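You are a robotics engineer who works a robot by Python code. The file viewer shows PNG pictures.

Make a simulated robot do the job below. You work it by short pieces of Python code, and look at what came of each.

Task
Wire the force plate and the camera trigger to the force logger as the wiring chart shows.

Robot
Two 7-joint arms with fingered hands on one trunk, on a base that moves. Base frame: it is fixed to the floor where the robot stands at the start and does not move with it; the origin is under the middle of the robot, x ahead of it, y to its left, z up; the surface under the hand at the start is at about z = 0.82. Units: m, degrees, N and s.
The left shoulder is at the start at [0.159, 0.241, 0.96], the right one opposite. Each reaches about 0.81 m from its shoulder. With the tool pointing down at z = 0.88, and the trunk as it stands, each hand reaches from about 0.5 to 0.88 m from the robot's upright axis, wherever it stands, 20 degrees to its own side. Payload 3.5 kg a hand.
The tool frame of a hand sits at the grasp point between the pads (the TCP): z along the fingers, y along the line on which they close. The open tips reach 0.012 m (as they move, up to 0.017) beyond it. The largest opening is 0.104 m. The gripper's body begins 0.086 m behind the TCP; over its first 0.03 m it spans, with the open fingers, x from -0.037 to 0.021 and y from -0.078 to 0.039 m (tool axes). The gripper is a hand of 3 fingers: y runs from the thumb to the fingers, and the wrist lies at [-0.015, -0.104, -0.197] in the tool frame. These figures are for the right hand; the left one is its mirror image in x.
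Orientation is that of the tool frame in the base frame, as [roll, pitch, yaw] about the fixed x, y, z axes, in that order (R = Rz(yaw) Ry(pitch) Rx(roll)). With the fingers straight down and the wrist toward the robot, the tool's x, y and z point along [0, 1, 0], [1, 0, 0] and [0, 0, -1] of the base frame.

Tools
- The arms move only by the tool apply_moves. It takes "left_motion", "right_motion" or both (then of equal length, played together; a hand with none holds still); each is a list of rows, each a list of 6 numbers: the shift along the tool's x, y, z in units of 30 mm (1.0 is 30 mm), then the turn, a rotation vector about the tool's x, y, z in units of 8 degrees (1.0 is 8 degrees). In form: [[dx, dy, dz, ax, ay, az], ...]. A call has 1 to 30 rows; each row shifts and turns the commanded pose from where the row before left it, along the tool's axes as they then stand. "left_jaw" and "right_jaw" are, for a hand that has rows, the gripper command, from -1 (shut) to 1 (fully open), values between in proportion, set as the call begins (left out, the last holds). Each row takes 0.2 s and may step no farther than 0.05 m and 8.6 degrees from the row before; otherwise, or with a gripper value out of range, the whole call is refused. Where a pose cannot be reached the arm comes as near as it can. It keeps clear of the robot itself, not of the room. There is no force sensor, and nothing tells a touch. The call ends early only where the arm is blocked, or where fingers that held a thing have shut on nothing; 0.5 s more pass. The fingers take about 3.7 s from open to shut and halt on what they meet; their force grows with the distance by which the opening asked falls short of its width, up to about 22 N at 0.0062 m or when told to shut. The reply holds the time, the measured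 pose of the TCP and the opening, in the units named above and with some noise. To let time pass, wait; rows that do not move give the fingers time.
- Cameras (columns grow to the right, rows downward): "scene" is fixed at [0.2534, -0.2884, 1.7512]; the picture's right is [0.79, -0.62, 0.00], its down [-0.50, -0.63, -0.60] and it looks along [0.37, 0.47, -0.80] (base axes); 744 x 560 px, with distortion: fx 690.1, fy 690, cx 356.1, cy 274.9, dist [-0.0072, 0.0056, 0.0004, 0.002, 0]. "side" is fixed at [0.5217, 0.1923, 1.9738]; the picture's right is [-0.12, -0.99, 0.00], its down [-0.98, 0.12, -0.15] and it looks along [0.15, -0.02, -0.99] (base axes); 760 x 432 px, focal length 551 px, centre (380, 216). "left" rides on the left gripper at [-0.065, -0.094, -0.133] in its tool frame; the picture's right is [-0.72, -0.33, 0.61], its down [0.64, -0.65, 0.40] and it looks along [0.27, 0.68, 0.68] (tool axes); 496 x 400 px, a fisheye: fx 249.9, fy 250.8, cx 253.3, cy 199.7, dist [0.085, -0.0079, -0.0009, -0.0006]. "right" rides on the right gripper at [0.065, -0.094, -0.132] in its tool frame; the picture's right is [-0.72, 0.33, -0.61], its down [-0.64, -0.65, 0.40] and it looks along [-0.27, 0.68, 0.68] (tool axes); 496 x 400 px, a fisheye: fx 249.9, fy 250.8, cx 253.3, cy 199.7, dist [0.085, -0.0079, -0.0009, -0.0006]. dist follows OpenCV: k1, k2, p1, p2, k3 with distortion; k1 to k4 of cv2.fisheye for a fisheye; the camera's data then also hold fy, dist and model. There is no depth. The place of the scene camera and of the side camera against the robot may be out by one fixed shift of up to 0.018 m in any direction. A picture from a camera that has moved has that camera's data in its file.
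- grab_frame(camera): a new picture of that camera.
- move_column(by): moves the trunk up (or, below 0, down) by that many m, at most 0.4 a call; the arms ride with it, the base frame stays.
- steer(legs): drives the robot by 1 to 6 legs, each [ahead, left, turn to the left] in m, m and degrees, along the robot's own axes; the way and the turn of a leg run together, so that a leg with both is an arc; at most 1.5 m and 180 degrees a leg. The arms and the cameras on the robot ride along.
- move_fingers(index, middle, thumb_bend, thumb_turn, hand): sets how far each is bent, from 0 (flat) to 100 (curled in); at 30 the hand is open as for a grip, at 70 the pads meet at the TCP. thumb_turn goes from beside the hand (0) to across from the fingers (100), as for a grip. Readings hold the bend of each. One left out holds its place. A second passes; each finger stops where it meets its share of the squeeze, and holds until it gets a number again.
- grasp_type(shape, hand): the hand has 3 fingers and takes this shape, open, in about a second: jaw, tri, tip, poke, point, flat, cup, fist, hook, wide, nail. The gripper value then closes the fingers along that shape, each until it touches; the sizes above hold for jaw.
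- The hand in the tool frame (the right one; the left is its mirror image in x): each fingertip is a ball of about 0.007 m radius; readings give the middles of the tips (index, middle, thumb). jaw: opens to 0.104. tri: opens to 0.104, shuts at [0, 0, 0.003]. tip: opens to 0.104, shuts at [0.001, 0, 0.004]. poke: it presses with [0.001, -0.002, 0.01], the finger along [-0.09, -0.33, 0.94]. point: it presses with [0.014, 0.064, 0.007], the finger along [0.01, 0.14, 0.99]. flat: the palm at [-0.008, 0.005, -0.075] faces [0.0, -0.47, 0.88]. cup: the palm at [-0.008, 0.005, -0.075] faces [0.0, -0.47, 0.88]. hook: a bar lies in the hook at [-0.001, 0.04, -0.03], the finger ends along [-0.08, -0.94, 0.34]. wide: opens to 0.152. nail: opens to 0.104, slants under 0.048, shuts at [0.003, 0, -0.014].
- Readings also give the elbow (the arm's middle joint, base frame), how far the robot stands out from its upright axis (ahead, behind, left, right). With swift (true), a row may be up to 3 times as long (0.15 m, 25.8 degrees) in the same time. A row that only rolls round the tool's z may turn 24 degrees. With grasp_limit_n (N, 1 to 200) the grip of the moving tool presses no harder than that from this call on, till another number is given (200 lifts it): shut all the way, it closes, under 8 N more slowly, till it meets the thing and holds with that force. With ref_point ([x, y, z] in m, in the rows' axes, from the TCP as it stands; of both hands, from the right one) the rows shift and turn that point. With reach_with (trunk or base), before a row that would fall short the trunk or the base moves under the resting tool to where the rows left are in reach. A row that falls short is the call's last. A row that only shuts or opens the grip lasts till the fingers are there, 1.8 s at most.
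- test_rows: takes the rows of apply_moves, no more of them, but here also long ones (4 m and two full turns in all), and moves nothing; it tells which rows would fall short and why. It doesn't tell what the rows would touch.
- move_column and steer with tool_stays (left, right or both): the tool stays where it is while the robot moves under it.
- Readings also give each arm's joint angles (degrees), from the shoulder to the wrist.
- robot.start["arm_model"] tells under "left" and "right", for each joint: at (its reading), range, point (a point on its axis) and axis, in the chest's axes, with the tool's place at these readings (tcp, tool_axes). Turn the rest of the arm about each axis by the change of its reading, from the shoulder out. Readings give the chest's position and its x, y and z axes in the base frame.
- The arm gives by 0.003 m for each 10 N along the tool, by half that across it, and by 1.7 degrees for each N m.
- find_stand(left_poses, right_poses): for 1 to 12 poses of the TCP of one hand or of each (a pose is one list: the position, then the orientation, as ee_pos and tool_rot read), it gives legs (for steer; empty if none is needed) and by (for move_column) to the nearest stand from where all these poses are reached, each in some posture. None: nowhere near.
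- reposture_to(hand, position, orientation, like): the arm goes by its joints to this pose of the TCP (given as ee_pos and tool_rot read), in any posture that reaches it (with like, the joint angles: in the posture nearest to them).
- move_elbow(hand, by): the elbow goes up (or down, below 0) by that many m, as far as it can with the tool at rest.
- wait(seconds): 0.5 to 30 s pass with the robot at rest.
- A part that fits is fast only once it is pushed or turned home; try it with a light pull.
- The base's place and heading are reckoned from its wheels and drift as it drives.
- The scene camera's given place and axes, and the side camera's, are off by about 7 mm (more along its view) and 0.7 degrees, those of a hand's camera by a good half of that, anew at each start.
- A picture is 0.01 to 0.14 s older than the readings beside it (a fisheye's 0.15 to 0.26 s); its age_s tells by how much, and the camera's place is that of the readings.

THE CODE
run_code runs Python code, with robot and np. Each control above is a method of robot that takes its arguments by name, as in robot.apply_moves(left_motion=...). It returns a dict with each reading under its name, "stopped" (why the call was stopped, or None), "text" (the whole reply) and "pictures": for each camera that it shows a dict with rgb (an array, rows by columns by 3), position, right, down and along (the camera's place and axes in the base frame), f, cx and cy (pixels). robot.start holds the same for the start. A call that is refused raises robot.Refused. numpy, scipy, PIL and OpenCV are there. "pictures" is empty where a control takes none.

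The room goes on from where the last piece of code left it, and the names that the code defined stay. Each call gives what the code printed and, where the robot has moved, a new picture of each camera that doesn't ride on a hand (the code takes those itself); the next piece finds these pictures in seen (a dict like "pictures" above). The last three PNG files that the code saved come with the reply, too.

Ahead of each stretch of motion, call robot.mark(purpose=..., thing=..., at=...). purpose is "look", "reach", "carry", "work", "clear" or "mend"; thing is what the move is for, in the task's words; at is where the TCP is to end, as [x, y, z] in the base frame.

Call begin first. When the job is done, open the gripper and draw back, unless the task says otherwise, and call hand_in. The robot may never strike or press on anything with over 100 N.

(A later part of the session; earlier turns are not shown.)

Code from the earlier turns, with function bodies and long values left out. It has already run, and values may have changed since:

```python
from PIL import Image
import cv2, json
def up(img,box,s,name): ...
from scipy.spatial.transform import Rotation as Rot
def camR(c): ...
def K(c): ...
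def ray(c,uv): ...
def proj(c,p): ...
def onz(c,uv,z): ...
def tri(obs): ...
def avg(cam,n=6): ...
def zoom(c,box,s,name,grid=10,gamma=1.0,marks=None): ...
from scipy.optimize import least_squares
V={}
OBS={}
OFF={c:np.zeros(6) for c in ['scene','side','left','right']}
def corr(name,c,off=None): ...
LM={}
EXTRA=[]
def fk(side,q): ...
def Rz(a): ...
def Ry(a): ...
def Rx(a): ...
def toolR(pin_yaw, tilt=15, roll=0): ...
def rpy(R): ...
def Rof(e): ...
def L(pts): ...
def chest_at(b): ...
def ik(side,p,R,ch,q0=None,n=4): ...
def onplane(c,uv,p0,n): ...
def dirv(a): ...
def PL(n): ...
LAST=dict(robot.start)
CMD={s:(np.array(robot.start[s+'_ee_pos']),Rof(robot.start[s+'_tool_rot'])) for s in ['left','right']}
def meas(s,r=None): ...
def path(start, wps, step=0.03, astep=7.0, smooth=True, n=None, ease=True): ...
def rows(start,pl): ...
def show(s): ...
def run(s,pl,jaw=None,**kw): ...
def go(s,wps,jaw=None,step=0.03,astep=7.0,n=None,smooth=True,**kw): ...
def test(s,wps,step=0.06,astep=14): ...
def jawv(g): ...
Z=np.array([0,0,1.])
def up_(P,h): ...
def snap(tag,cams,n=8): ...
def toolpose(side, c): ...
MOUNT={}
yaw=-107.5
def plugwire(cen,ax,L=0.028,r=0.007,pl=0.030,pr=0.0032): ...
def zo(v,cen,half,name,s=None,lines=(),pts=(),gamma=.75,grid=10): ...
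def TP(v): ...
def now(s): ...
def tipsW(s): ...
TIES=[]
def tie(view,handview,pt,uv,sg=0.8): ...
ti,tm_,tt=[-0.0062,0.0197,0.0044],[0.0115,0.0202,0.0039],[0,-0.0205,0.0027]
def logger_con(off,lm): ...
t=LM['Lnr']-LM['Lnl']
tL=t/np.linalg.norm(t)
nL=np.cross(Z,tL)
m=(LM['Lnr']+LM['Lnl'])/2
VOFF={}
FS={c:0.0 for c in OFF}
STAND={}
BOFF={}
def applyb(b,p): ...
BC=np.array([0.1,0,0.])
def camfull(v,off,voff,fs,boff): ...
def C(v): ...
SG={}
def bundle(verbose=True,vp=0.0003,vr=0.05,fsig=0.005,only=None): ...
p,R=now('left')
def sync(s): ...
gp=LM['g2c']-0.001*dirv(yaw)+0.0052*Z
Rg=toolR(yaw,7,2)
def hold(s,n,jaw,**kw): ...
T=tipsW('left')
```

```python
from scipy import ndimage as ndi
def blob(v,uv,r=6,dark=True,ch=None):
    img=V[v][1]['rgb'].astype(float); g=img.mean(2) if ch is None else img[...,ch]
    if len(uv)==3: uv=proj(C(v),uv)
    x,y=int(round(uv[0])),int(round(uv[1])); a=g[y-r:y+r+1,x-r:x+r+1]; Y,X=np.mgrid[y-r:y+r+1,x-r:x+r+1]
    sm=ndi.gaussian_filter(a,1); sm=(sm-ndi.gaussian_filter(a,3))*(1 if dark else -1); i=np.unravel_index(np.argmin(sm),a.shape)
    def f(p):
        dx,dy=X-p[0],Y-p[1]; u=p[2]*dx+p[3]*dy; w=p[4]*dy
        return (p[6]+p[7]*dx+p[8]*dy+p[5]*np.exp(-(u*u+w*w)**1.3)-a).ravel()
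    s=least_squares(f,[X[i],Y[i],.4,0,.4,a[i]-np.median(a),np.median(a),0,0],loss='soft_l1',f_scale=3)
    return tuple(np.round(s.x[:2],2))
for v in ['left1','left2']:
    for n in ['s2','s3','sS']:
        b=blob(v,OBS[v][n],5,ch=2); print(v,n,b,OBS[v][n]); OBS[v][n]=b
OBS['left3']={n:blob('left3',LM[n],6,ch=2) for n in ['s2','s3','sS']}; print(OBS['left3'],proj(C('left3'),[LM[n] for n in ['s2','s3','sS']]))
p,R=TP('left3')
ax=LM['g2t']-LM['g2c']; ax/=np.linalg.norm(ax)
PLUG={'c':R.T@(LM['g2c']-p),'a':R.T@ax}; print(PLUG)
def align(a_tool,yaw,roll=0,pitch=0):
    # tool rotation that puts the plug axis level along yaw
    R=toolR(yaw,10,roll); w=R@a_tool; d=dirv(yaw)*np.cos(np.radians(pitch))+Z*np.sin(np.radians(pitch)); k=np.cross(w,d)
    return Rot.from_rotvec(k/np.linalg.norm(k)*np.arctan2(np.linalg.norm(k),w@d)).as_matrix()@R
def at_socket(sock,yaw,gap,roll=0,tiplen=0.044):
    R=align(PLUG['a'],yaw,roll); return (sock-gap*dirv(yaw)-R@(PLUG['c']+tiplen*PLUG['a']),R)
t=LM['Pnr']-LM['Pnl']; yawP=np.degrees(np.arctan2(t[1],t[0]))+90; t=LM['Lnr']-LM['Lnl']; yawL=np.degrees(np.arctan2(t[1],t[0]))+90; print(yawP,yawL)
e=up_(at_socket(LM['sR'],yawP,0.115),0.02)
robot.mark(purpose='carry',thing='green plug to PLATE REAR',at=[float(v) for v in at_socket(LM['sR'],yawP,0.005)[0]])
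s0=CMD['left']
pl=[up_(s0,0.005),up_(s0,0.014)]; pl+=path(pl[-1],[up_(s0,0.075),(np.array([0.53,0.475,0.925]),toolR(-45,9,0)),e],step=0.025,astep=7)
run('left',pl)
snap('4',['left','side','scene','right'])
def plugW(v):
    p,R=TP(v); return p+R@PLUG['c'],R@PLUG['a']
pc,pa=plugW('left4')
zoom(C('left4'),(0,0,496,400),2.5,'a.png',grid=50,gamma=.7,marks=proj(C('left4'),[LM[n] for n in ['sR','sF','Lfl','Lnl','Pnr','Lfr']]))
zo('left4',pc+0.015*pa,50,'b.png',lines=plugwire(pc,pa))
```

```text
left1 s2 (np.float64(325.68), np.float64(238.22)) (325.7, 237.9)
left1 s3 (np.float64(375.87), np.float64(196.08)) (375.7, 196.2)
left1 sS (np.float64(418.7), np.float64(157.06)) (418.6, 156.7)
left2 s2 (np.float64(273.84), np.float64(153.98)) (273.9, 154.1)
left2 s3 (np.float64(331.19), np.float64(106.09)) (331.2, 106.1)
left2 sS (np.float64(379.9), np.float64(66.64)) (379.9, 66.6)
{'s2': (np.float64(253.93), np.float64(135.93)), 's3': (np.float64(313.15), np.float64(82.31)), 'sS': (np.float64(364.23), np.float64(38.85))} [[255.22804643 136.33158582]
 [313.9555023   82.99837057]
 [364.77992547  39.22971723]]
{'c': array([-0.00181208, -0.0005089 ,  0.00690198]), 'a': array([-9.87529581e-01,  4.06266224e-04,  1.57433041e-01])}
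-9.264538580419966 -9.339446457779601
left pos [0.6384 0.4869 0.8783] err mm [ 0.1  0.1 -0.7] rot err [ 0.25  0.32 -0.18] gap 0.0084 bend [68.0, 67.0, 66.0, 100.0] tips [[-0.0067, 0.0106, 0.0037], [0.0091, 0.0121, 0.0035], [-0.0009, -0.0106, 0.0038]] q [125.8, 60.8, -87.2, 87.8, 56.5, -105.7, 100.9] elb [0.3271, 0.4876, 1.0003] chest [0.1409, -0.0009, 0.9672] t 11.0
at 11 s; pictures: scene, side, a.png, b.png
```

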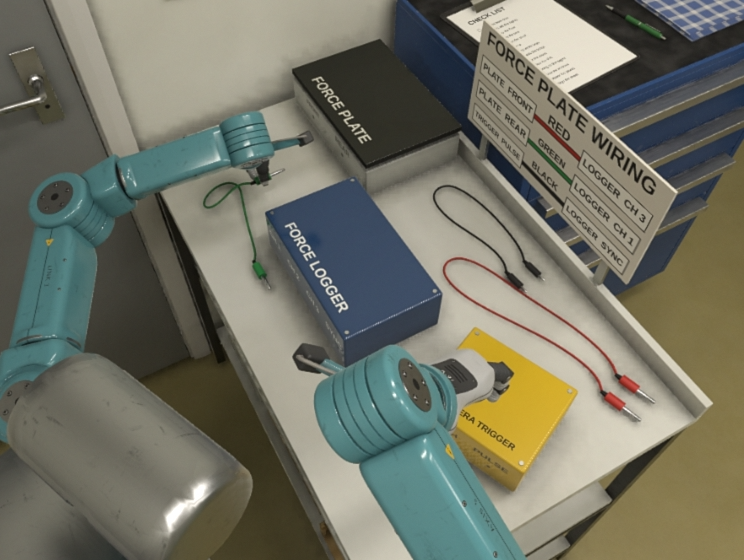

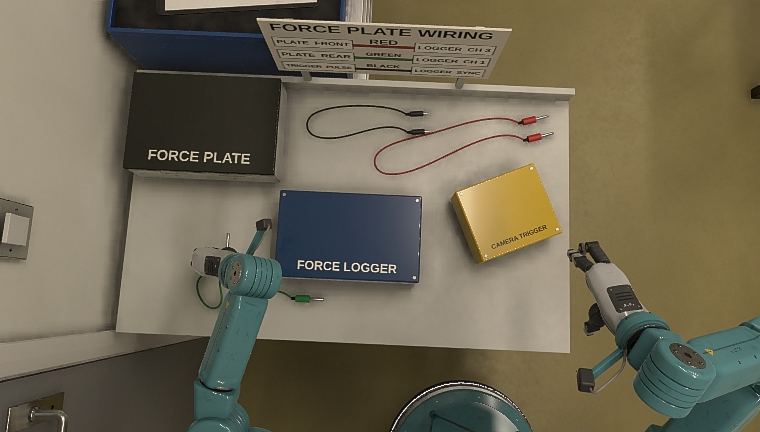

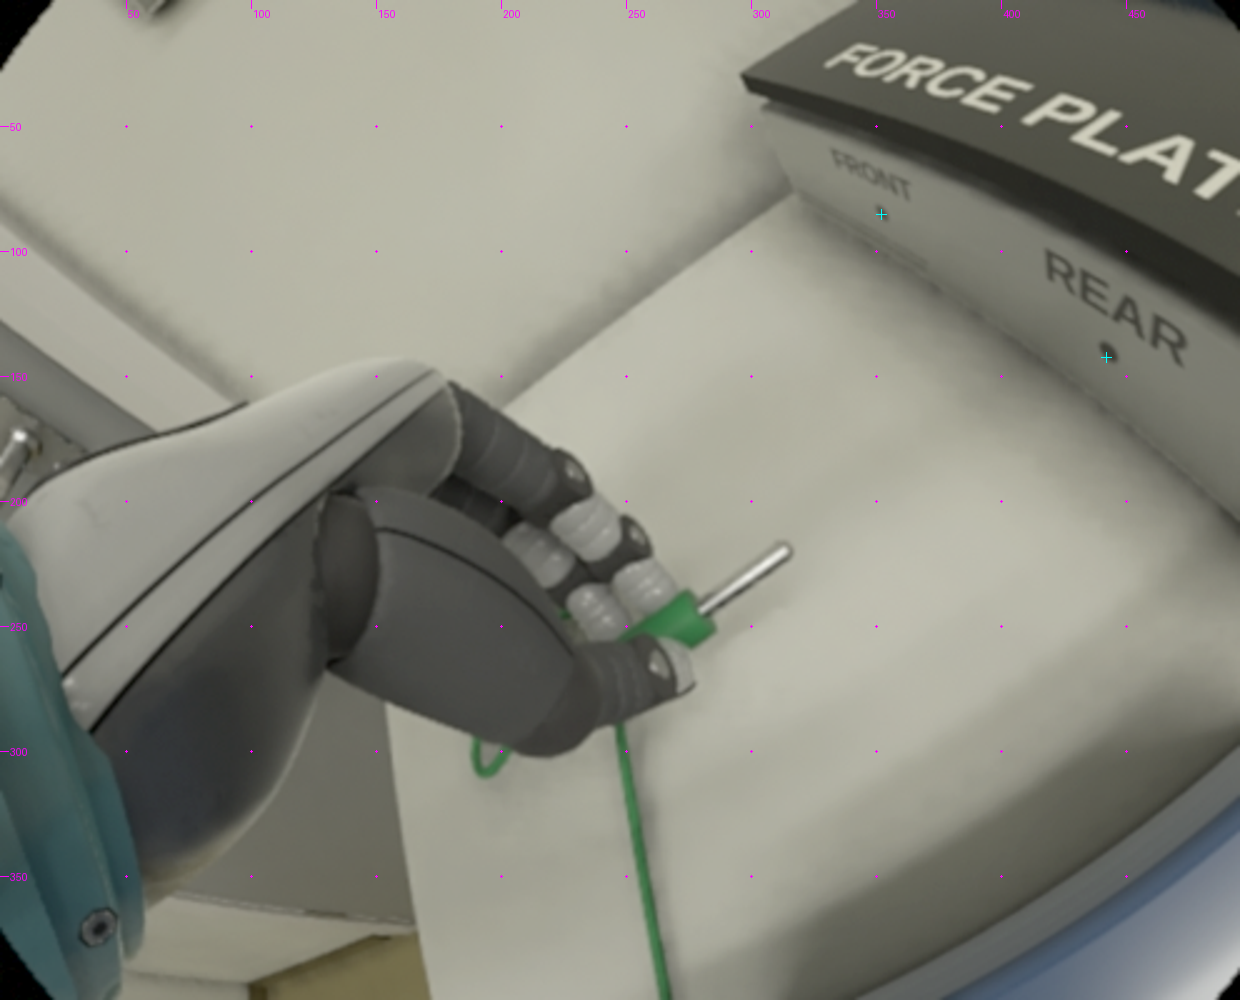

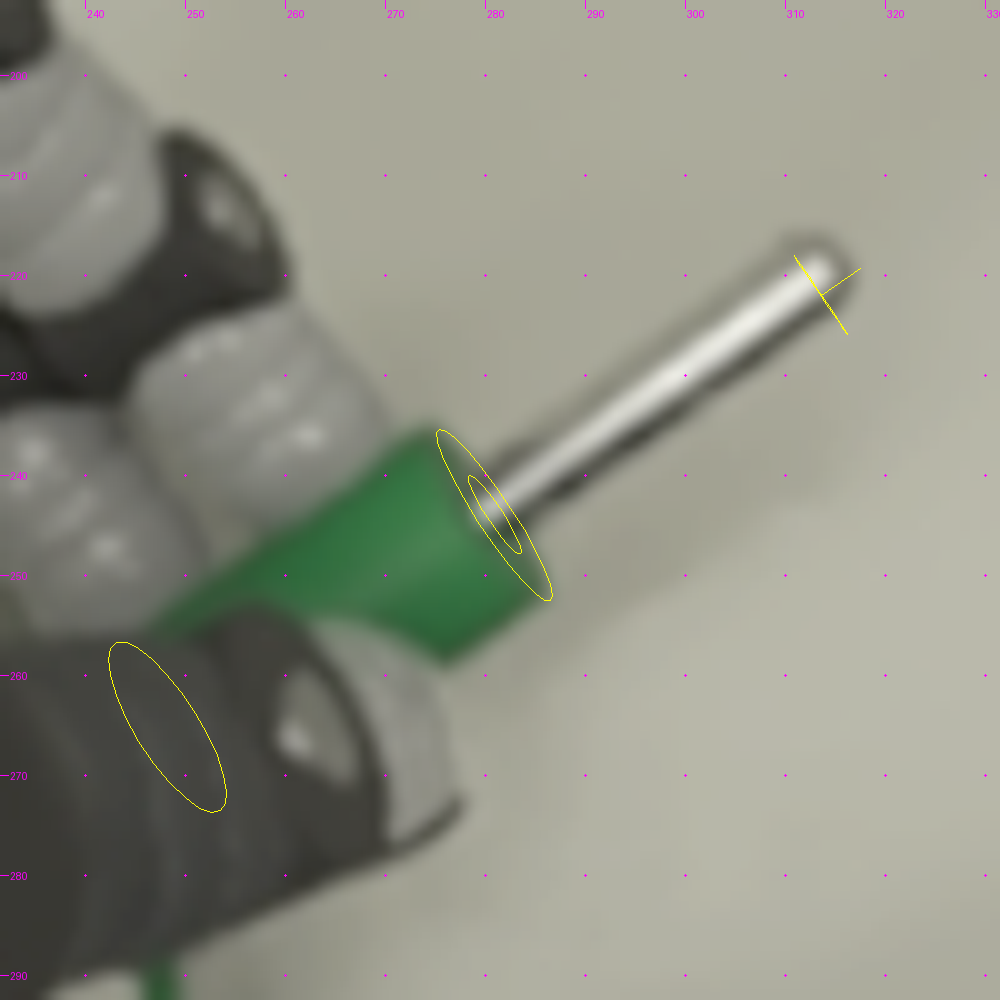

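```python
OBS['left4']={n:blob('left4',LM[n],7) for n in ['sR','sF']}; print(OBS['left4'])
for v in ['scene0','side0','left1','right0']:
    for n in ['sR','sF']:
        if n in OBS[v]: print(v,n,OBS[v][n],blob(v,OBS[v][n],3 if v!='side0' else 2))
def side_by(ims,name):
    W=sum(i.size[0] for i in ims);H=max(i.size[1] for i in ims); o=Image.new('RGB',(W,H));x=0
    for i in ims: o.paste(i,(x,0));x+=i.size[0]
    o.save(name)
tp=pc+0.044*pa
side_by([zo('side4',pc+0.025*pa,16,None,s=20,grid=5),zo('side4',pc+0.025*pa,16,None,s=20,grid=5,lines=plugwire(pc,pa))],'a.png')
side_by([zo('scene4',pc+0.02*pa,20,None,s=16,grid=5),zo('scene4',pc+0.02*pa,20,None,s=16,grid=5,lines=plugwire(pc,pa))],'b.png')
side_by([zo('side4',LM['sR'],16,None,s=20,grid=5,pts=[LM['sR']]),zo('left4',LM['sR'],16,None,s=20,grid=5,pts=[LM['sR']])],'c.png')
```

```text
{'sR': (np.float64(443.05), np.float64(140.31)), 'sF': (np.float64(352.43), np.float64(84.73))}
scene0 sR (341.7, 154.3) (np.float64(333.98), np.float64(150.41))
scene0 sF (312.8, 116.3) (np.float64(308.61), np.float64(113.3))
side0 sR (234.6, 177.8) (np.float64(240.64), np.float64(175.66))
side0 sF (176.2, 174.9) (np.float64(178.64), np.float64(172.76))
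left1 sF (130.9, 285.2) (np.float64(130.98), np.float64(285.29))
right0 sR (52.2, 19.8) (np.float64(53.91), np.float64(25.51))
at 11 s; pictures: a.png, b.png, c.png
```

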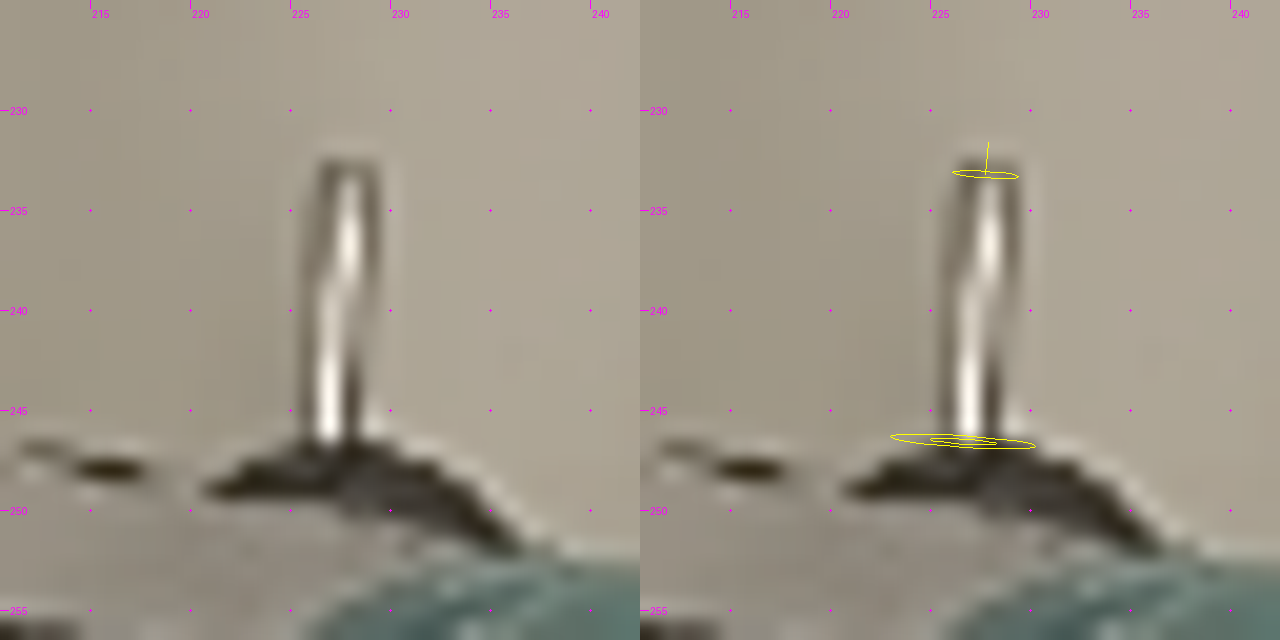

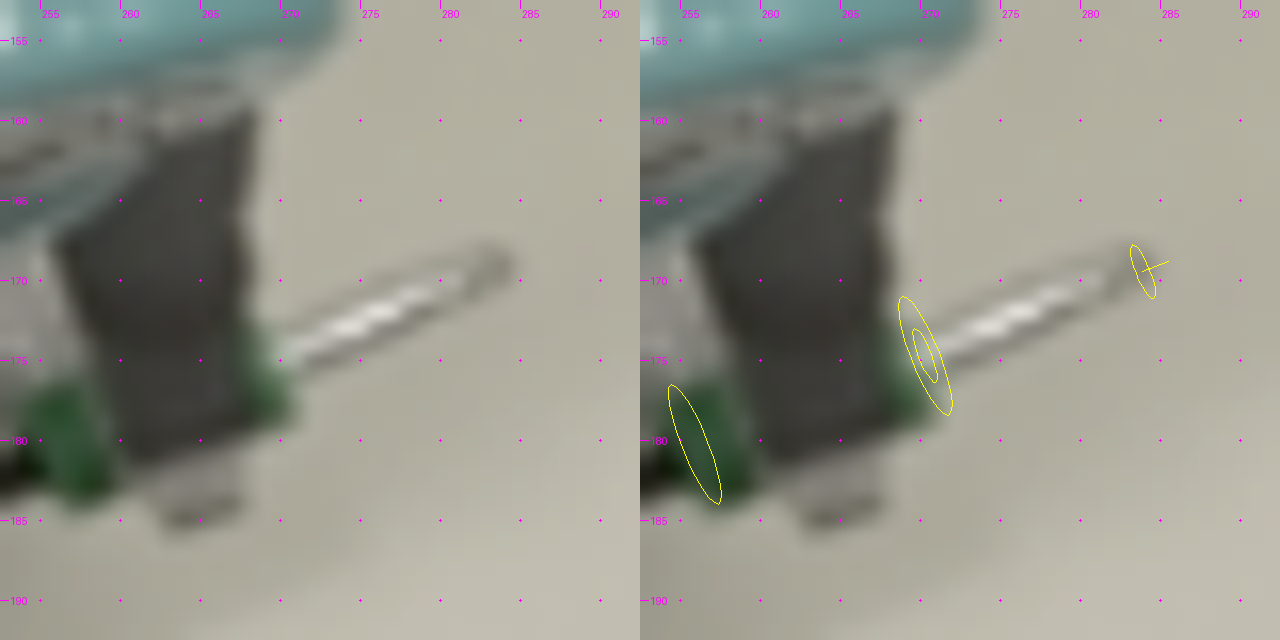

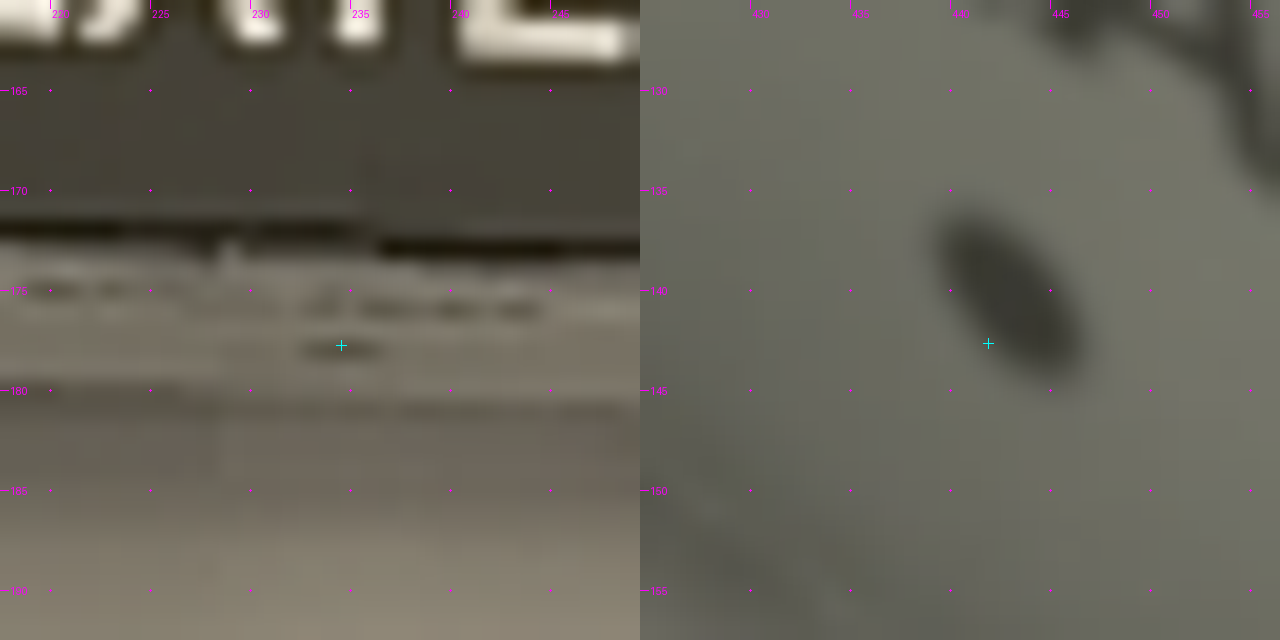

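```python
OBS['left4'].update({'p4t':(315.4,218.1),'p4b':(280.6,243.3)})
OBS['side4']={'p4t':(228.0,232.4),'p4b':(227.0,246.6)}
OBS['scene4']={'p4t':(284.5,168.9),'p4b':(270.2,175.1)}
OBS['side0']['sR']=(234.65,177.95)
bundle(True,0.0015,0.15,0.002,only=['p','s'])
def TPc(v):
    # tool pose in the fitted world, from the fitted camera
    cn=V[v][0]; c=C(v); o=OFF[cn]; Rc=camR(c)@Rot.from_rotvec(o[3:]).as_matrix().T; pos=c['position']-Rc@o[:3]
    Rm,tm=MOUNT[cn]; R=Rc@Rm.T; return pos-R@tm,R
def inhand(v,t,b):
    p,R=TPc(v); a=LM[t]-LM[b]; print('len',np.linalg.norm(a)); a=a/np.linalg.norm(a)
    print('yaw',np.degrees(np.arctan2(a[1],a[0])),'pitch',np.degrees(np.arcsin(a[2])),'tip',np.round(R.T@(LM[t]-p),4),'base',np.round(R.T@(LM[b]-p),4),'fit-reported',np.round((p-TP(v)[0])*1000,1))
    return R.T@(LM[t]-p),R.T@a
tt4,aa4=inhand('left4','p4t','p4b'); print(aa4,PLUG)
t=LM['sR']-LM['sF']; print(np.degrees(np.arctan2(t[1],t[0]))+90)
t=LM['Pnr']-LM['Pnl']; yawP=np.degrees(np.arctan2(t[1],t[0]))+90; print(yawP)
```

```text
cost 65.4 fs {'scene': np.float64(-0.08), 'side': np.float64(0.03), 'left': np.float64(-0.16), 'right': np.float64(-0.06)}
scene [ -0.4  -3.2 -15.1] [-0.96 -0.33  0.12]
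side [-0.6  0.9  4.9] [-0.25  0.11  0.  ]
left [ 3.2 -1.4  4.6] [ 0.13 -0.25  0.06]
right [-0.4 -0.3 -9.7] [-0.09 -0.1   0.14]
right0 [-0.1 -0.  -0.9] [-0.01 -0.01  0.02]
left1 [-0.1 -1.7 -2.8] [-0.05 -0.09 -0.05]
left2 [-0.9 -0.4  0.2] [ 0.04 -0.01  0.02]
left3 [ 0.7 -0.2  0.4] [-0.    0.02 -0.03]
left4 [0.  1.  0.2] [ 0.07 -0.03 -0.01]
p4b [0.6549 0.4818 0.8726] [0.8 1.  1.5] {'left4': 0.1, 'side4': 0.2, 'scene4': 0.1}
p4t [0.6834 0.4777 0.8732] [0.9 1.1 1.7] {'left4': 0.1, 'side4': 0.1, 'scene4': 0.2}
s2 [0.5673 0.2871 0.8514] [0.9 0.4 1.1] {'left0': 0.3, 'left1': 0.1, 'left2': 0.3, 'left3': 0.1}
s3 [0.5559 0.2179 0.8514] [0.8 0.6 1.1] {'left0': 0.3, 'left1': 0.2, 'left2': 0.1, 'left3': 0.1}
sF [0.818  0.5789 0.8523] [1.2 1.3 1.4] {'side0': 0.5, 'scene0': 0.2, 'left1': 0.3, 'left4': 0.2}
sP [ 0.5922 -0.136   0.8509] [1.4 0.8 2.2] {'scene0': 0.2, 'right0': 0.3}
sR [0.7985 0.4603 0.8525] [1.1 1.  1.4] {'side0': 0.3, 'scene0': 0.1, 'right0': 0.1, 'left4': 0.2}
sS [0.5445 0.1488 0.8514] [0.9 0.9 1.1] {'left1': 0.1, 'left2': 0.1, 'left3': 0.1}
len 0.02882721316341233
yaw -8.037622494145754 pitch 1.2477958607656816 tip [-0.0446 -0.0004  0.0119] base [-0.016  -0.001   0.0081] fit-reported [-0.6 -0.2 -0.5]
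[-0.9911477   0.02189376  0.13094619] {'c': array([-0.00181208, -0.0005089 ,  0.00690198]), 'a': array([-9.87529581e-01,  4.06266224e-04,  1.57433041e-01])}
-9.35164681161119
-9.257777045984199
at 11 s; pictures: none, as the robot has not moved
```

```python
def unit(a): return a/np.linalg.norm(a)
def setplug(tip,a,tl=0.0428):
    a=unit(np.array(a)); PLUG.update(a=a,c=np.array(tip)-tl*a,t=np.array(tip))
def at_socket(sock,yaw,gap,roll=0):
    R=align(PLUG['a'],yaw,roll); return (sock-gap*dirv(yaw)-R@PLUG['t'],R)
setplug(tt4,0.6*aa4+0.4*PLUG['a'])
yawP=-9.3
sync('left')
e=at_socket(LM['sR'],yawP,0.016)
go('left',[at_socket(LM['sR'],yawP,0.05),e],step=0.018)
print(now('left')[0]-e[0])
snap('5',['left','side','scene'])
def plugwire(cen,ax,L=0.028,r=0.007,pl=0.0288,pr=0.0032):
    ax=ax/np.linalg.norm(ax); u=np.cross(ax,Z);u/=np.linalg.norm(u);v=np.cross(ax,u)
    th=np.linspace(0,2*np.pi,25)[:,None]; circ=np.cos(th)*u+np.sin(th)*v
    return [cen-ax*L/2+r*circ,cen+ax*L/2+r*circ,cen+ax*L/2+pr*circ,cen+ax*(L/2+pl)+pr*0.7*circ]
pc,pa=plugW('left5')
zo('left5',pc+0.03*pa,50,'a.png',lines=plugwire(pc,pa),pts=[LM['sR']])
side_by([zo('side5',pc+0.035*pa,18,None,s=18,grid=5),zo('side5',pc+0.035*pa,18,None,s=18,grid=5,lines=plugwire(pc,pa),pts=[LM['sR']])],'b.png')
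side_by([zo('scene5',pc+0.03*pa,22,None,s=15,grid=5),zo('scene5',pc+0.03*pa,22,None,s=15,grid=5,lines=plugwire(pc,pa),pts=[LM['sR']])],'c.png')
```

```text
left pos [0.7374 0.4721 0.8577] err mm [-0.3  0.8 -0.2] rot err [-0.02 -0.16 -0.24] gap 0.0089 bend [68.0, 67.0, 66.0, 100.0] tips [[-0.0076, 0.0107, 0.0034], [0.0096, 0.0108, 0.0026], [-0.0009, -0.0106, 0.0038]] q [121.4, 40.4, -86.6, 54.1, 52.5, -94.3, 91.3] elb [0.4054, 0.4134, 0.9965] chest [0.1405, -0.0009, 0.9673] t 12.8
[-0.00122544  0.00030259  0.00128477]
at 13 s; pictures: scene, side, a.png, b.png, c.png
```

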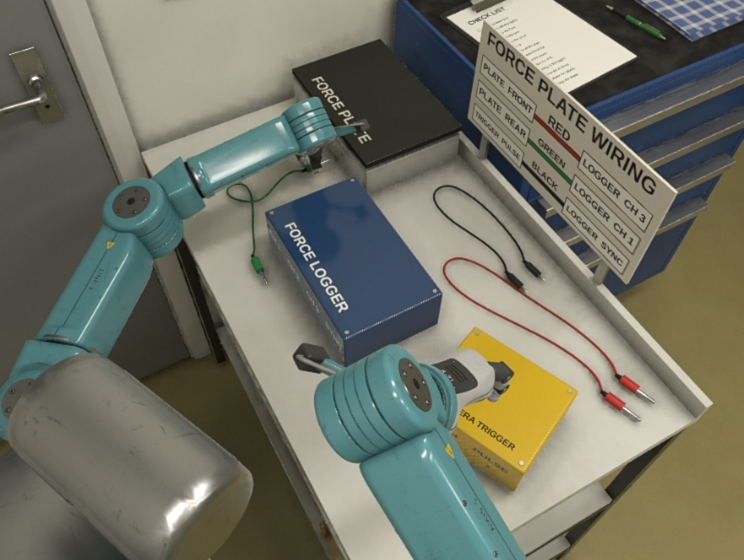

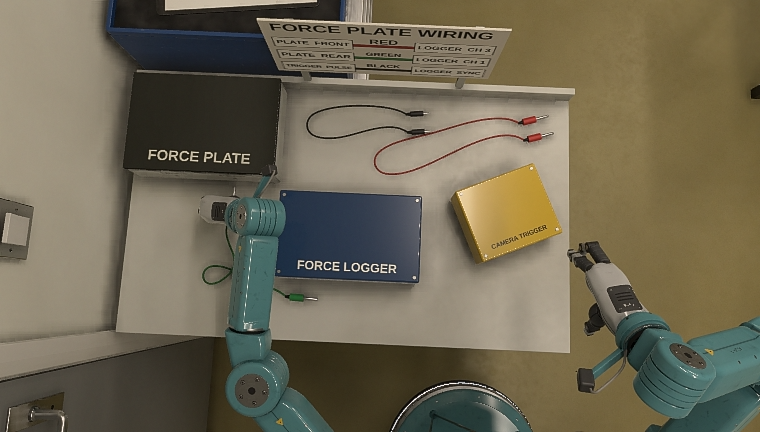

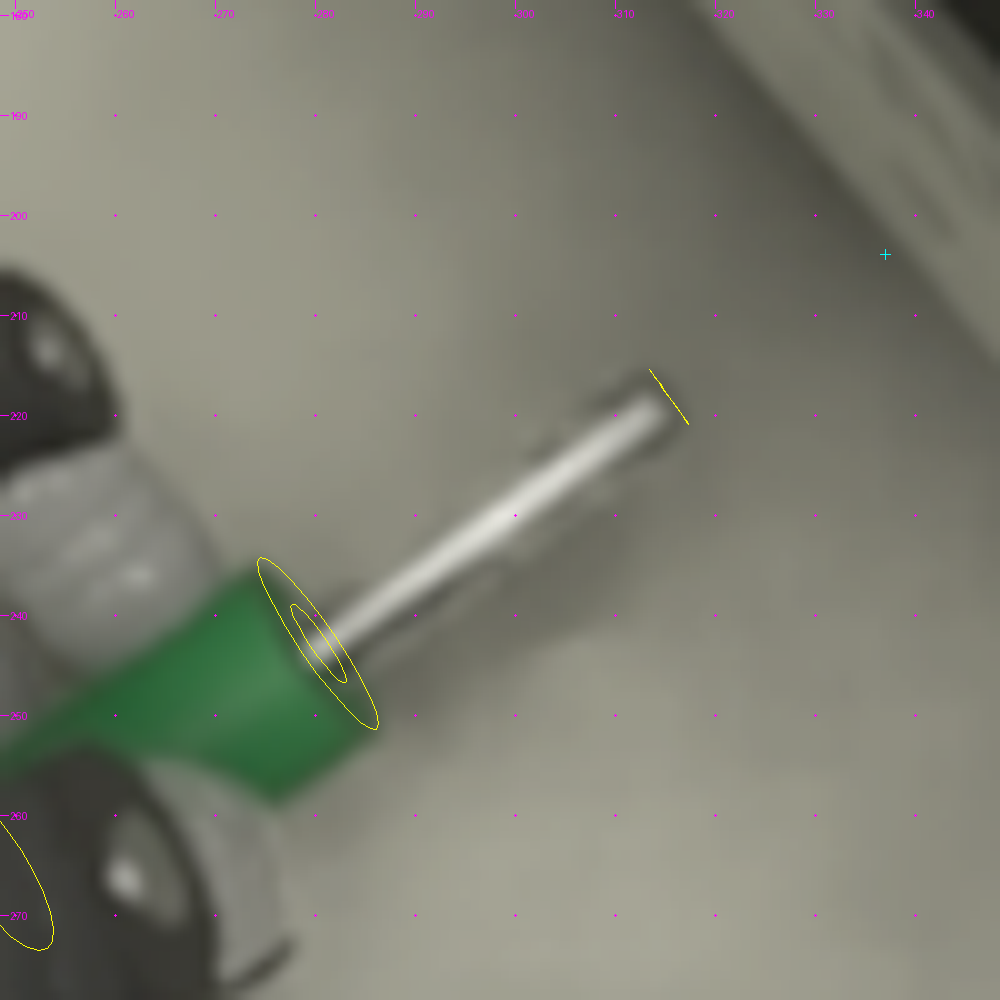

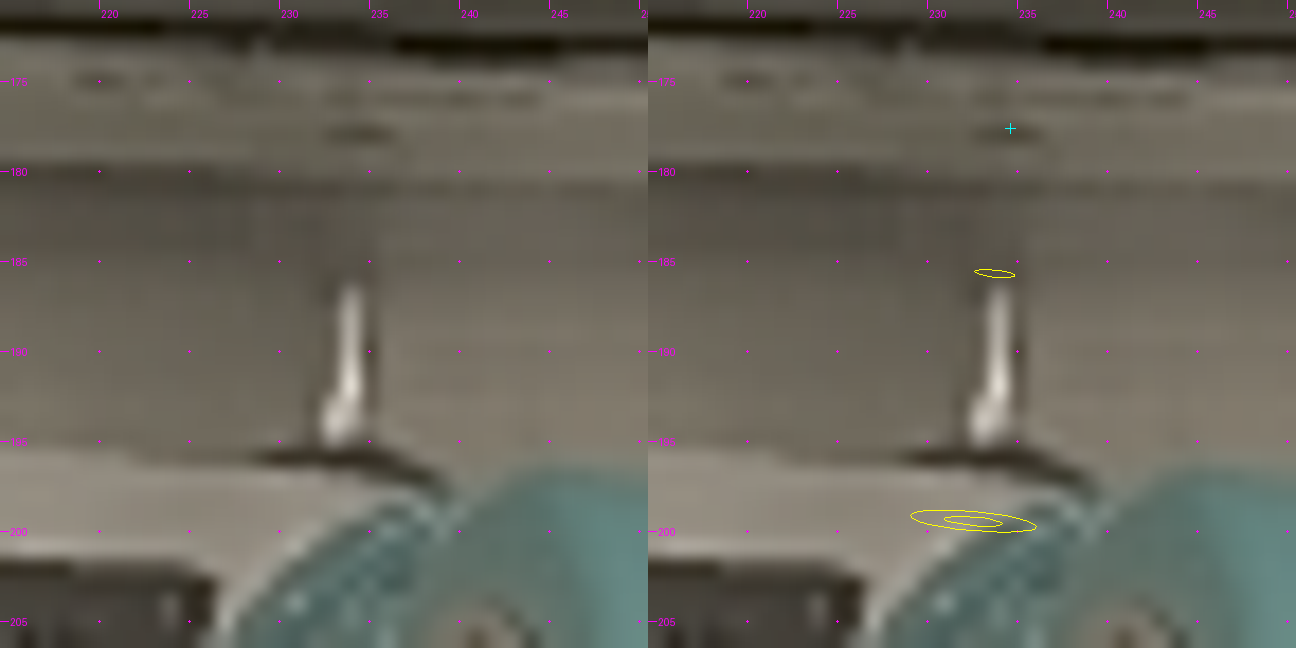

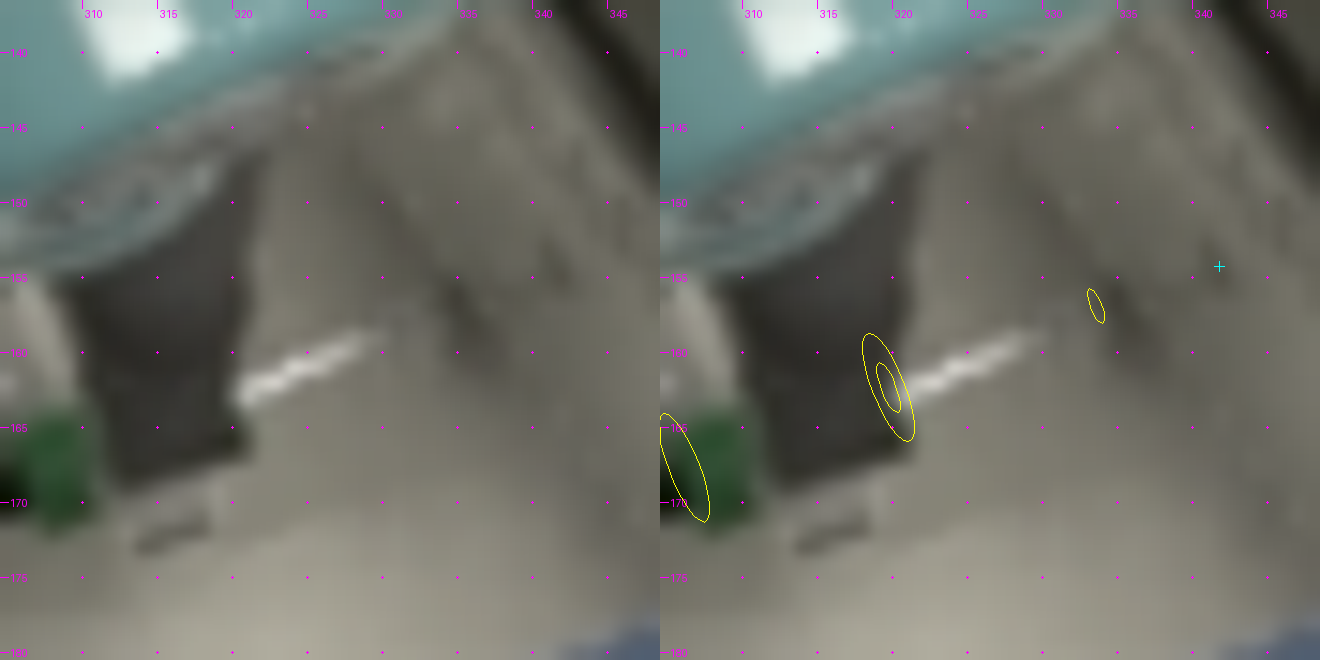

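```python
zoom(C('left5'),(0,0,496,400),2.5,'a.png',grid=50,gamma=.7,marks=proj(C('left5'),[LM[n] for n in ['sR','sF','Lfl','Lnl','Pnr','Pnl']]))
def zc(v,cen,half,s=12,pts=(),lines=(),grid=5):
    c=dict(C(v)); u=proj(c,cen) if len(cen)==3 else np.array(cen)
    a=c['rgb'][max(0,int(u[1]-half)):int(u[1]+half),max(0,int(u[0]-half)):int(u[0]+half)].astype(float)
    lo,hi=np.percentile(a,[2,97]); c['rgb']=np.clip((c['rgb']-lo)/(hi-lo)*230+10,0,255).astype(np.uint8)
    return zo(c,u,half,None,s=s,gamma=1,pts=pts,lines=lines,grid=grid)
side_by([zc('left5',(330,205),24,14),zc('left5',LM['Pnl'],24,14,pts=[LM['Pnl'],LM['sF']])],'b.png')
side_by([zc('left4',LM['Pnl'],18,12,pts=[LM['Pnl']]),zc('side0',LM['Pnl'],12,18,pts=[LM['Pnl']]),zc('scene0',LM['Pnl'],12,18,pts=[LM['Pnl']])],'c.png')
```

```text
at 13 s; pictures: a.png, b.png, c.png
```

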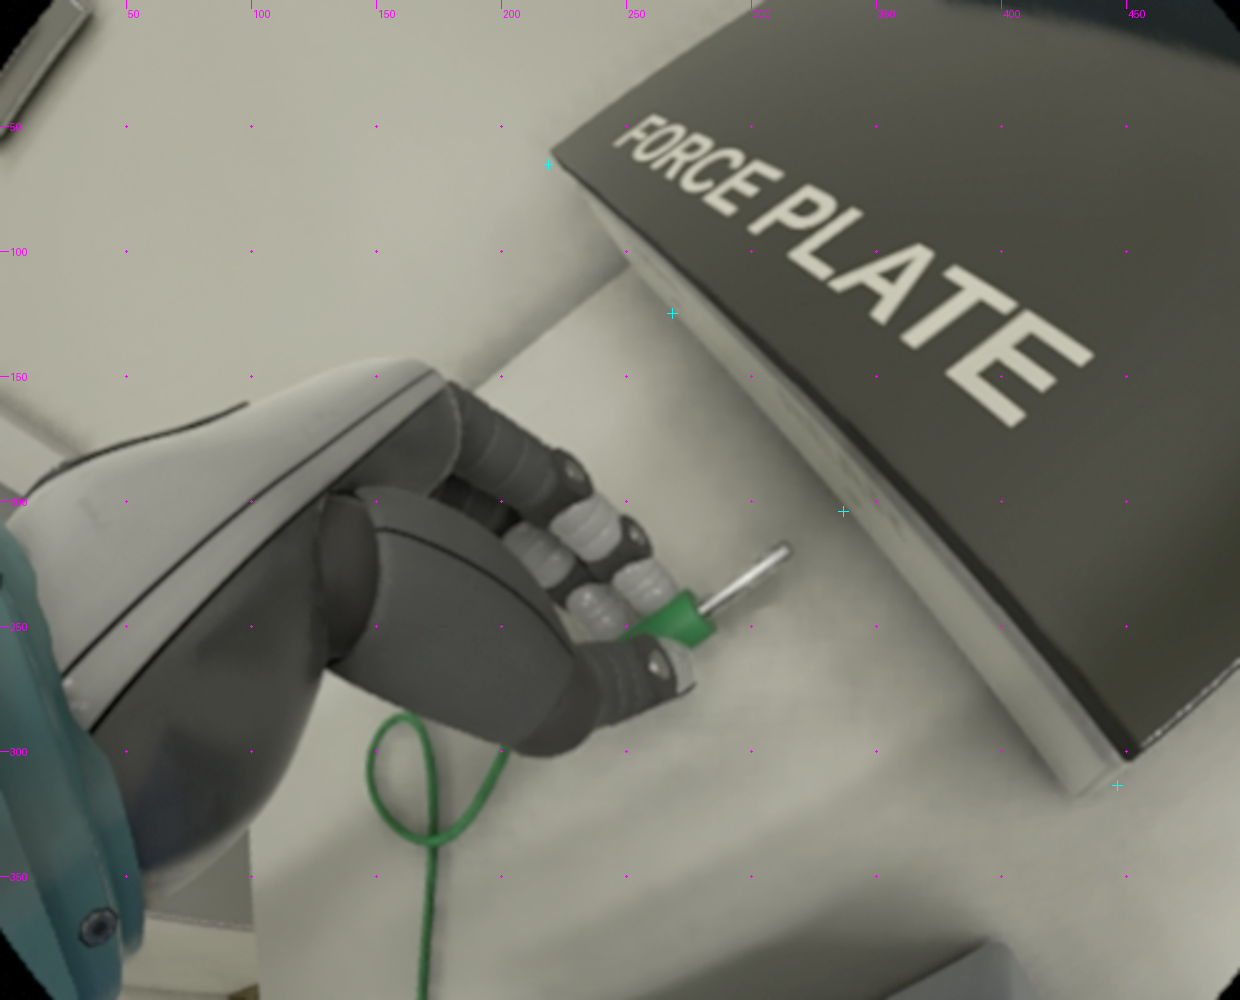

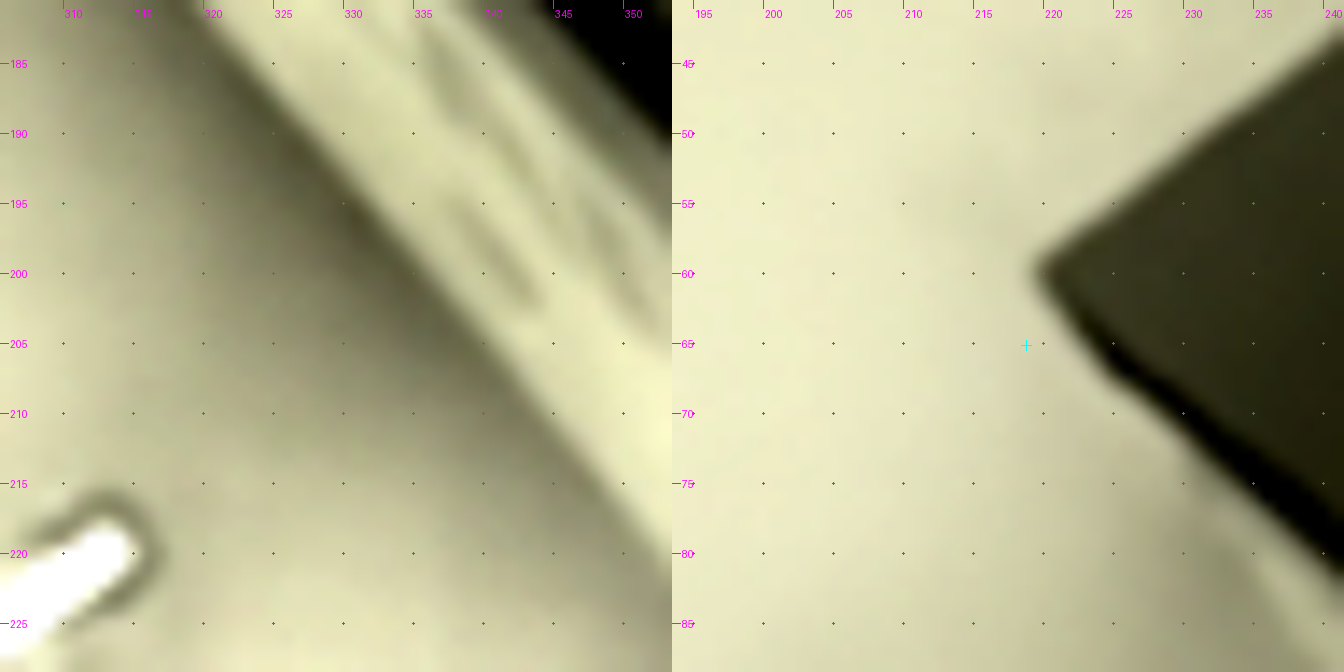

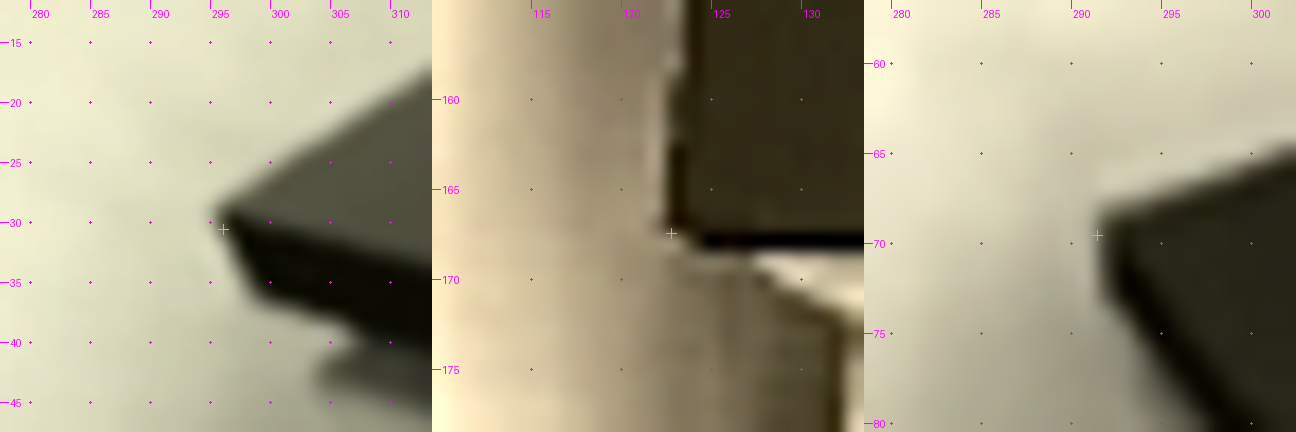

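```python
RES=0.0004
def ortho(v,P,e1,e2,hw,hh,rgb=False):
    a=np.arange(-round(hw/RES),round(hw/RES)+1)*RES;b=np.arange(-round(hh/RES),round(hh/RES)+1)*RES
    G=P+a[None,:,None]*e1+b[:,None,None]*e2; uv=proj(C(v),G.reshape(-1,3)).reshape(len(b),len(a),2).astype(np.float32)
    img=V[v][1]['rgb']; img=img if rgb else ((img/255.)**1.6).mean(2).astype(np.float32)
    return cv2.remap(img,uv[...,0],uv[...,1],cv2.INTER_CUBIC)
PATCH={}
def defpatch(n,ref,P,e1,e2,hw,hh):
    PATCH[n]=(ref,e1,e2,hw,hh); LM[n]=np.array(P); OBS.setdefault(ref,{})[n]=tuple(proj(C(ref),P))
def match(v,n,srch=0.009,thr=0.8,add=True):
    ref,e1,e2,hw,hh=PATCH[n]; P=onplane(C(ref),OBS[ref][n],LM[n],np.cross(e1,e2))
    u=proj(C(v),[P+a*hw*e1+b*hh*e2 for a in(-1,1) for b in(-1,1)]); H,W=V[v][1]['rgb'].shape[:2]
    if (u<0).any() or (u[:,0]>W-1).any() or (u[:,1]>H-1).any(): return None
    def flt(a): return ndi.gaussian_filter(a,3)-ndi.gaussian_filter(a,15)
    k=round(srch/RES); A=flt(ortho(ref,P,e1,e2,hw+k*RES,hh+k*RES))[k:-k,k:-k]; B=flt(ortho(v,P,e1,e2,hw+k*RES,hh+k*RES))
    M=cv2.matchTemplate(B,A,cv2.TM_CCOEFF_NORMED); j,i=np.unravel_index(M.argmax(),M.shape)
    if not(0<i<M.shape[1]-1 and 0<j<M.shape[0]-1) or M[j,i]<thr: return None
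    di=0.5*(M[j,i-1]-M[j,i+1])/(M[j,i-1]-2*M[j,i]+M[j,i+1]); dj=0.5*(M[j-1,i]-M[j+1,i])/(M[j-1,i]-2*M[j,i]+M[j+1,i])
    sh=np.array([i+di-k,j+dj-k])*RES
    if add: OBS.setdefault(v,{})[n]=tuple(proj(C(v),P+sh[0]*e1+sh[1]*e2))
    return round(float(M[j,i]),2),np.round(sh*1000,1).tolist()
def matchall(v,pref='',**kw):
    out={n:match(v,n,**kw) for n in PATCH if PATCH[n][0]!=v and n.startswith(pref)}
    print(v,{n:o for n,o in out.items() if o})
nL=dirv(-9.3); tL=dirv(-99.3); t=LM['Tnr']-LM['Tnl']; tT=unit(t*[1,1,0]); nT=np.cross(Z,tT)
for i,uv in enumerate([(158,155),(185,156),(214,157),(239,158)]): defpatch(f'xP{i}','side0',onz(C('side0'),uv,0.9055),tL,-nL,0.026,0.016)
for i,uv in enumerate([(307,264.5),(332,265.5),(360,267),(385,268)]): defpatch(f'xL{i}','side0',onz(C('side0'),uv,0.9095),tL,-nL,0.025,0.014)
for i,uv in enumerate([(503,243),(535,231)]): defpatch(f'xT{i}','side0',onz(C('side0'),uv,0.900),tT,-nT,0.028,0.010)
for n,k in [('2','s2'),('3','s3'),('S','sS')]: defpatch('yL'+n,'left2',LM[k]+0.02*Z,tL,-Z,0.027,0.011)
defpatch('yPR','left4',LM['sR']+0.02*Z,tL,-Z,0.027,0.010);defpatch('yPF','left4',LM['sF']+0.02*Z,tL,-Z,0.033,0.010)
for v in ['scene0','left0','right0','left1','left2','left3','left4','left5']: matchall(v)
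OBS['left5']['sR']=(340.7,198.8)
OBS['scene0']['Pnl']=(291.4,68.2); OBS['side0']['Pnl']=(122.5,167.3); OBS['left4']['Pnl']=(295.3,28.6); OBS['left5']['Pnl']=(219.0,59.6); OBS['scene0']['Pnr']=(366,164.3)
for n in PATCH: SG[n]=0.2
bundle(True,0.0015,0.15,0.002,only=['p','s','x','y','P'])
```

```text
scene0 {'xP0': (0.95, [-0.5, -0.4]), 'xP1': (0.95, [-0.4, -0.4]), 'xP2': (0.95, [-0.3, -0.4]), 'xP3': (0.97, [-0.1, -0.3]), 'xL0': (0.98, [0.0, 0.0]), 'xL1': (0.97, [0.1, 0.1]), 'xL2': (0.98, [0.2, 0.0]), 'xL3': (0.97, [0.1, 0.0]), 'xT1': (0.96, [0.3, 0.3]), 'yPR': (0.83, [0.1, 0.4]), 'yPF': (0.93, [0.1, -0.4])}
left0 {'xL0': (0.93, [-0.3, 0.2]), 'xL1': (0.93, [-0.3, 0.2]), 'xL2': (0.95, [-0.1, 0.2]), 'xL3': (0.93, [-0.2, 0.3]), 'xT0': (0.88, [-1.1, 0.6]), 'xT1': (0.85, [-1.3, 0.7]), 'yL2': (0.88, [0.3, 0.3]), 'yL3': (0.91, [0.6, 0.6]), 'yLS': (0.9, [1.0, 0.9])}
right0 {'xL1': (0.85, [0.4, -0.3]), 'xL2': (0.88, [0.6, -0.3]), 'xL3': (0.86, [0.6, -0.2]), 'xT0': (0.89, [0.3, 0.8])}
left1 {'xL1': (0.94, [-1.0, 0.4]), 'xL2': (0.94, [-0.9, 0.1]), 'xL3': (0.9, [-0.8, -0.1]), 'xT0': (0.8, [3.1, -0.6]), 'yL2': (0.99, [-0.3, 0.1]), 'yL3': (0.99, [-0.1, 0.1]), 'yLS': (0.98, [0.3, 0.1])}
left2 {'xL0': (0.93, [-0.5, 0.4]), 'xL1': (0.95, [-0.7, 0.4]), 'xL2': (0.94, [-0.9, 0.3]), 'xL3': (0.89, [-1.3, 0.3])}
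left3 {'xL0': (0.88, [-0.8, 0.0]), 'xL1': (0.88, [-0.8, 0.2]), 'xL2': (0.88, [-0.8, 0.2]), 'yL2': (0.99, [-0.1, 0.0]), 'yL3': (0.99, [0.1, 0.1])}
left4 {'xP0': (0.93, [-1.0, -0.2]), 'xP1': (0.97, [-0.5, -0.3]), 'xP2': (0.97, [-0.2, -0.5])}
left5 {'xP0': (0.91, [-7.1, -5.5]), 'xP1': (0.95, [-5.3, -5.4]), 'xP2': (0.95, [-3.0, -5.4]), 'xP3': (0.97, [-1.6, -5.5])}
cost 77.1 fs {'scene': np.float64(-0.06), 'side': np.float64(0.03), 'left': np.float64(-0.16), 'right': np.float64(-0.05)}
scene [ -0.8  -3.6 -15.8] [-0.99 -0.29  0.19]
side [-2.  -1.   4.2] [-0.34  0.19  0.09]
left [ 2.9 -0.9  5.5] [ 0.14 -0.16  0.19]
right [ -0.6  -0.6 -10.4] [-0.17 -0.05  0.14]
left1 [ 0.4 -3.  -3.1] [-0.22 -0.1   0.03]
left2 [-0.8 -0.5 -0.3] [ 0.1  -0.03  0.06]
left3 [ 0.8 -0.6  0.4] [ 0.02  0.04 -0.01]
left4 [ 0.7  0.3 -0.1] [ 0.17 -0.02 -0.02]
left5 [-1.1  2.4  1.3] [-0.08 -0.02 -0.02]
Pnl [0.8336 0.6652 0.9059] [1.3 1.8 1.5] {'side0': 0.2, 'scene0': 0.3, 'left4': 0.1, 'left5': 0.1}
Pnr [0.7846 0.3699 0.9059] [1.3 1.3 1.5] {'side0': 0.1, 'scene0': 0.1}
p4b [0.6556 0.4821 0.8721] [0.7 0.9 1.5] {'left4': 0.1, 'side4': 0.3, 'scene4': 0.2}
p4t [0.6842 0.478  0.8727] [0.8 1.  1.6] {'left4': 0.1, 'side4': 0.2, 'scene4': 0.2}
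s2 [0.5676 0.2869 0.8506] [0.7 0.4 0.9] {'left0': 0.5, 'left1': 0.0, 'left2': 0.2, 'left3': 0.1}
s3 [0.556  0.2177 0.8506] [0.7 0.5 0.9] {'left0': 0.1, 'left1': 0.1, 'left2': 0.0, 'left3': 0.0}
sF [0.819  0.5786 0.8519] [1.1 1.2 1.2] {'side0': 0.6, 'scene0': 0.3, 'left1': 0.4, 'left4': 0.2}
sP [ 0.592  -0.1363  0.8506] [1.3 0.7 2.1] {'scene0': 0.2, 'right0': 0.3}
sR [0.7991 0.4602 0.8521] [0.9 0.9 1.2] {'side0': 0.2, 'scene0': 0.1, 'right0': 0.0, 'left4': 0.2, 'left5': 0.1}
sS [0.5445 0.1487 0.8506] [0.7 0.7 0.9] {'left1': 0.1, 'left2': 0.1, 'left3': 0.1}
xL0 [0.599  0.3229 0.9087] [0.6 0.4 0.8] {'side0': 0.0, 'scene0': 0.0, 'left0': 0.1, 'left2': 0.1, 'left3': 0.0}
xL1 [0.5914 0.2756 0.9086] [0.6 0.4 0.8] {'side0': 0.1, 'scene0': 0.0, 'left0': 0.1, 'right0': 0.1, 'left1': 0.1, 'left2': 0.1, 'left3': 0.0}
xL2 [0.5822 0.2225 0.9085] [0.6 0.4 0.8] {'side0': 0.1, 'scene0': 0.1, 'left0': 0.0, 'right0': 0.1, 'left1': 0.1, 'left2': 0.0, 'left3': 0.0}
xL3 [0.5746 0.1752 0.9084] [0.6 0.4 0.8] {'side0': 0.1, 'scene0': 0.1, 'left0': 0.1, 'right0': 0.1, 'left1': 0.1, 'left2': 0.1}
xP0 [0.85   0.5945 0.9053] [1.1 1.2 1.2] {'side0': 0.1, 'scene0': 0.1, 'left4': 0.1, 'left5': 0.0}
xP1 [0.8416 0.5415 0.9053] [1.  1.  1.1] {'side0': 0.0, 'scene0': 0.1, 'left4': 0.1, 'left5': 0.0}
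xP2 [0.8328 0.4845 0.9052] [0.9 0.9 1.1] {'side0': 0.1, 'scene0': 0.1, 'left4': 0.0, 'left5': 0.0}
xP3 [0.825  0.4355 0.9051] [1.  0.9 1.3] {'side0': 0.1, 'scene0': 0.1, 'left5': 0.0}
xT0 [ 0.5954 -0.0597  0.8988] [0.9 0.5 1. ] {'side0': 0.1, 'left0': 0.1, 'right0': 0.1, 'left1': 0.1}
xT1 [ 0.6114 -0.1253  0.8987] [1.  0.7 1. ] {'side0': 0.0, 'scene0': 0.1, 'left0': 0.1}
yL2 [0.5677 0.287  0.8706] [0.7 0.4 0.8] {'left0': 0.0, 'left1': 0.1, 'left2': 0.0, 'left3': 0.0}
yL3 [0.5562 0.2175 0.8704] [0.7 0.4 0.8] {'left0': 0.1, 'left1': 0.1, 'left2': 0.0, 'left3': 0.0}
yLS [0.5447 0.148  0.8701] [0.7 0.5 0.9] {'left0': 0.1, 'left1': 0.0, 'left2': 0.1}
yPF [0.8194 0.5792 0.8715] [1.6 2.1 1.9] {'scene0': 0.1, 'left4': 0.0}
yPR [0.7995 0.4604 0.8716] [1.2 1.  1.5] {'scene0': 0.1, 'left4': 0.1}
at 13 s; pictures: none, as the robot has not moved
```

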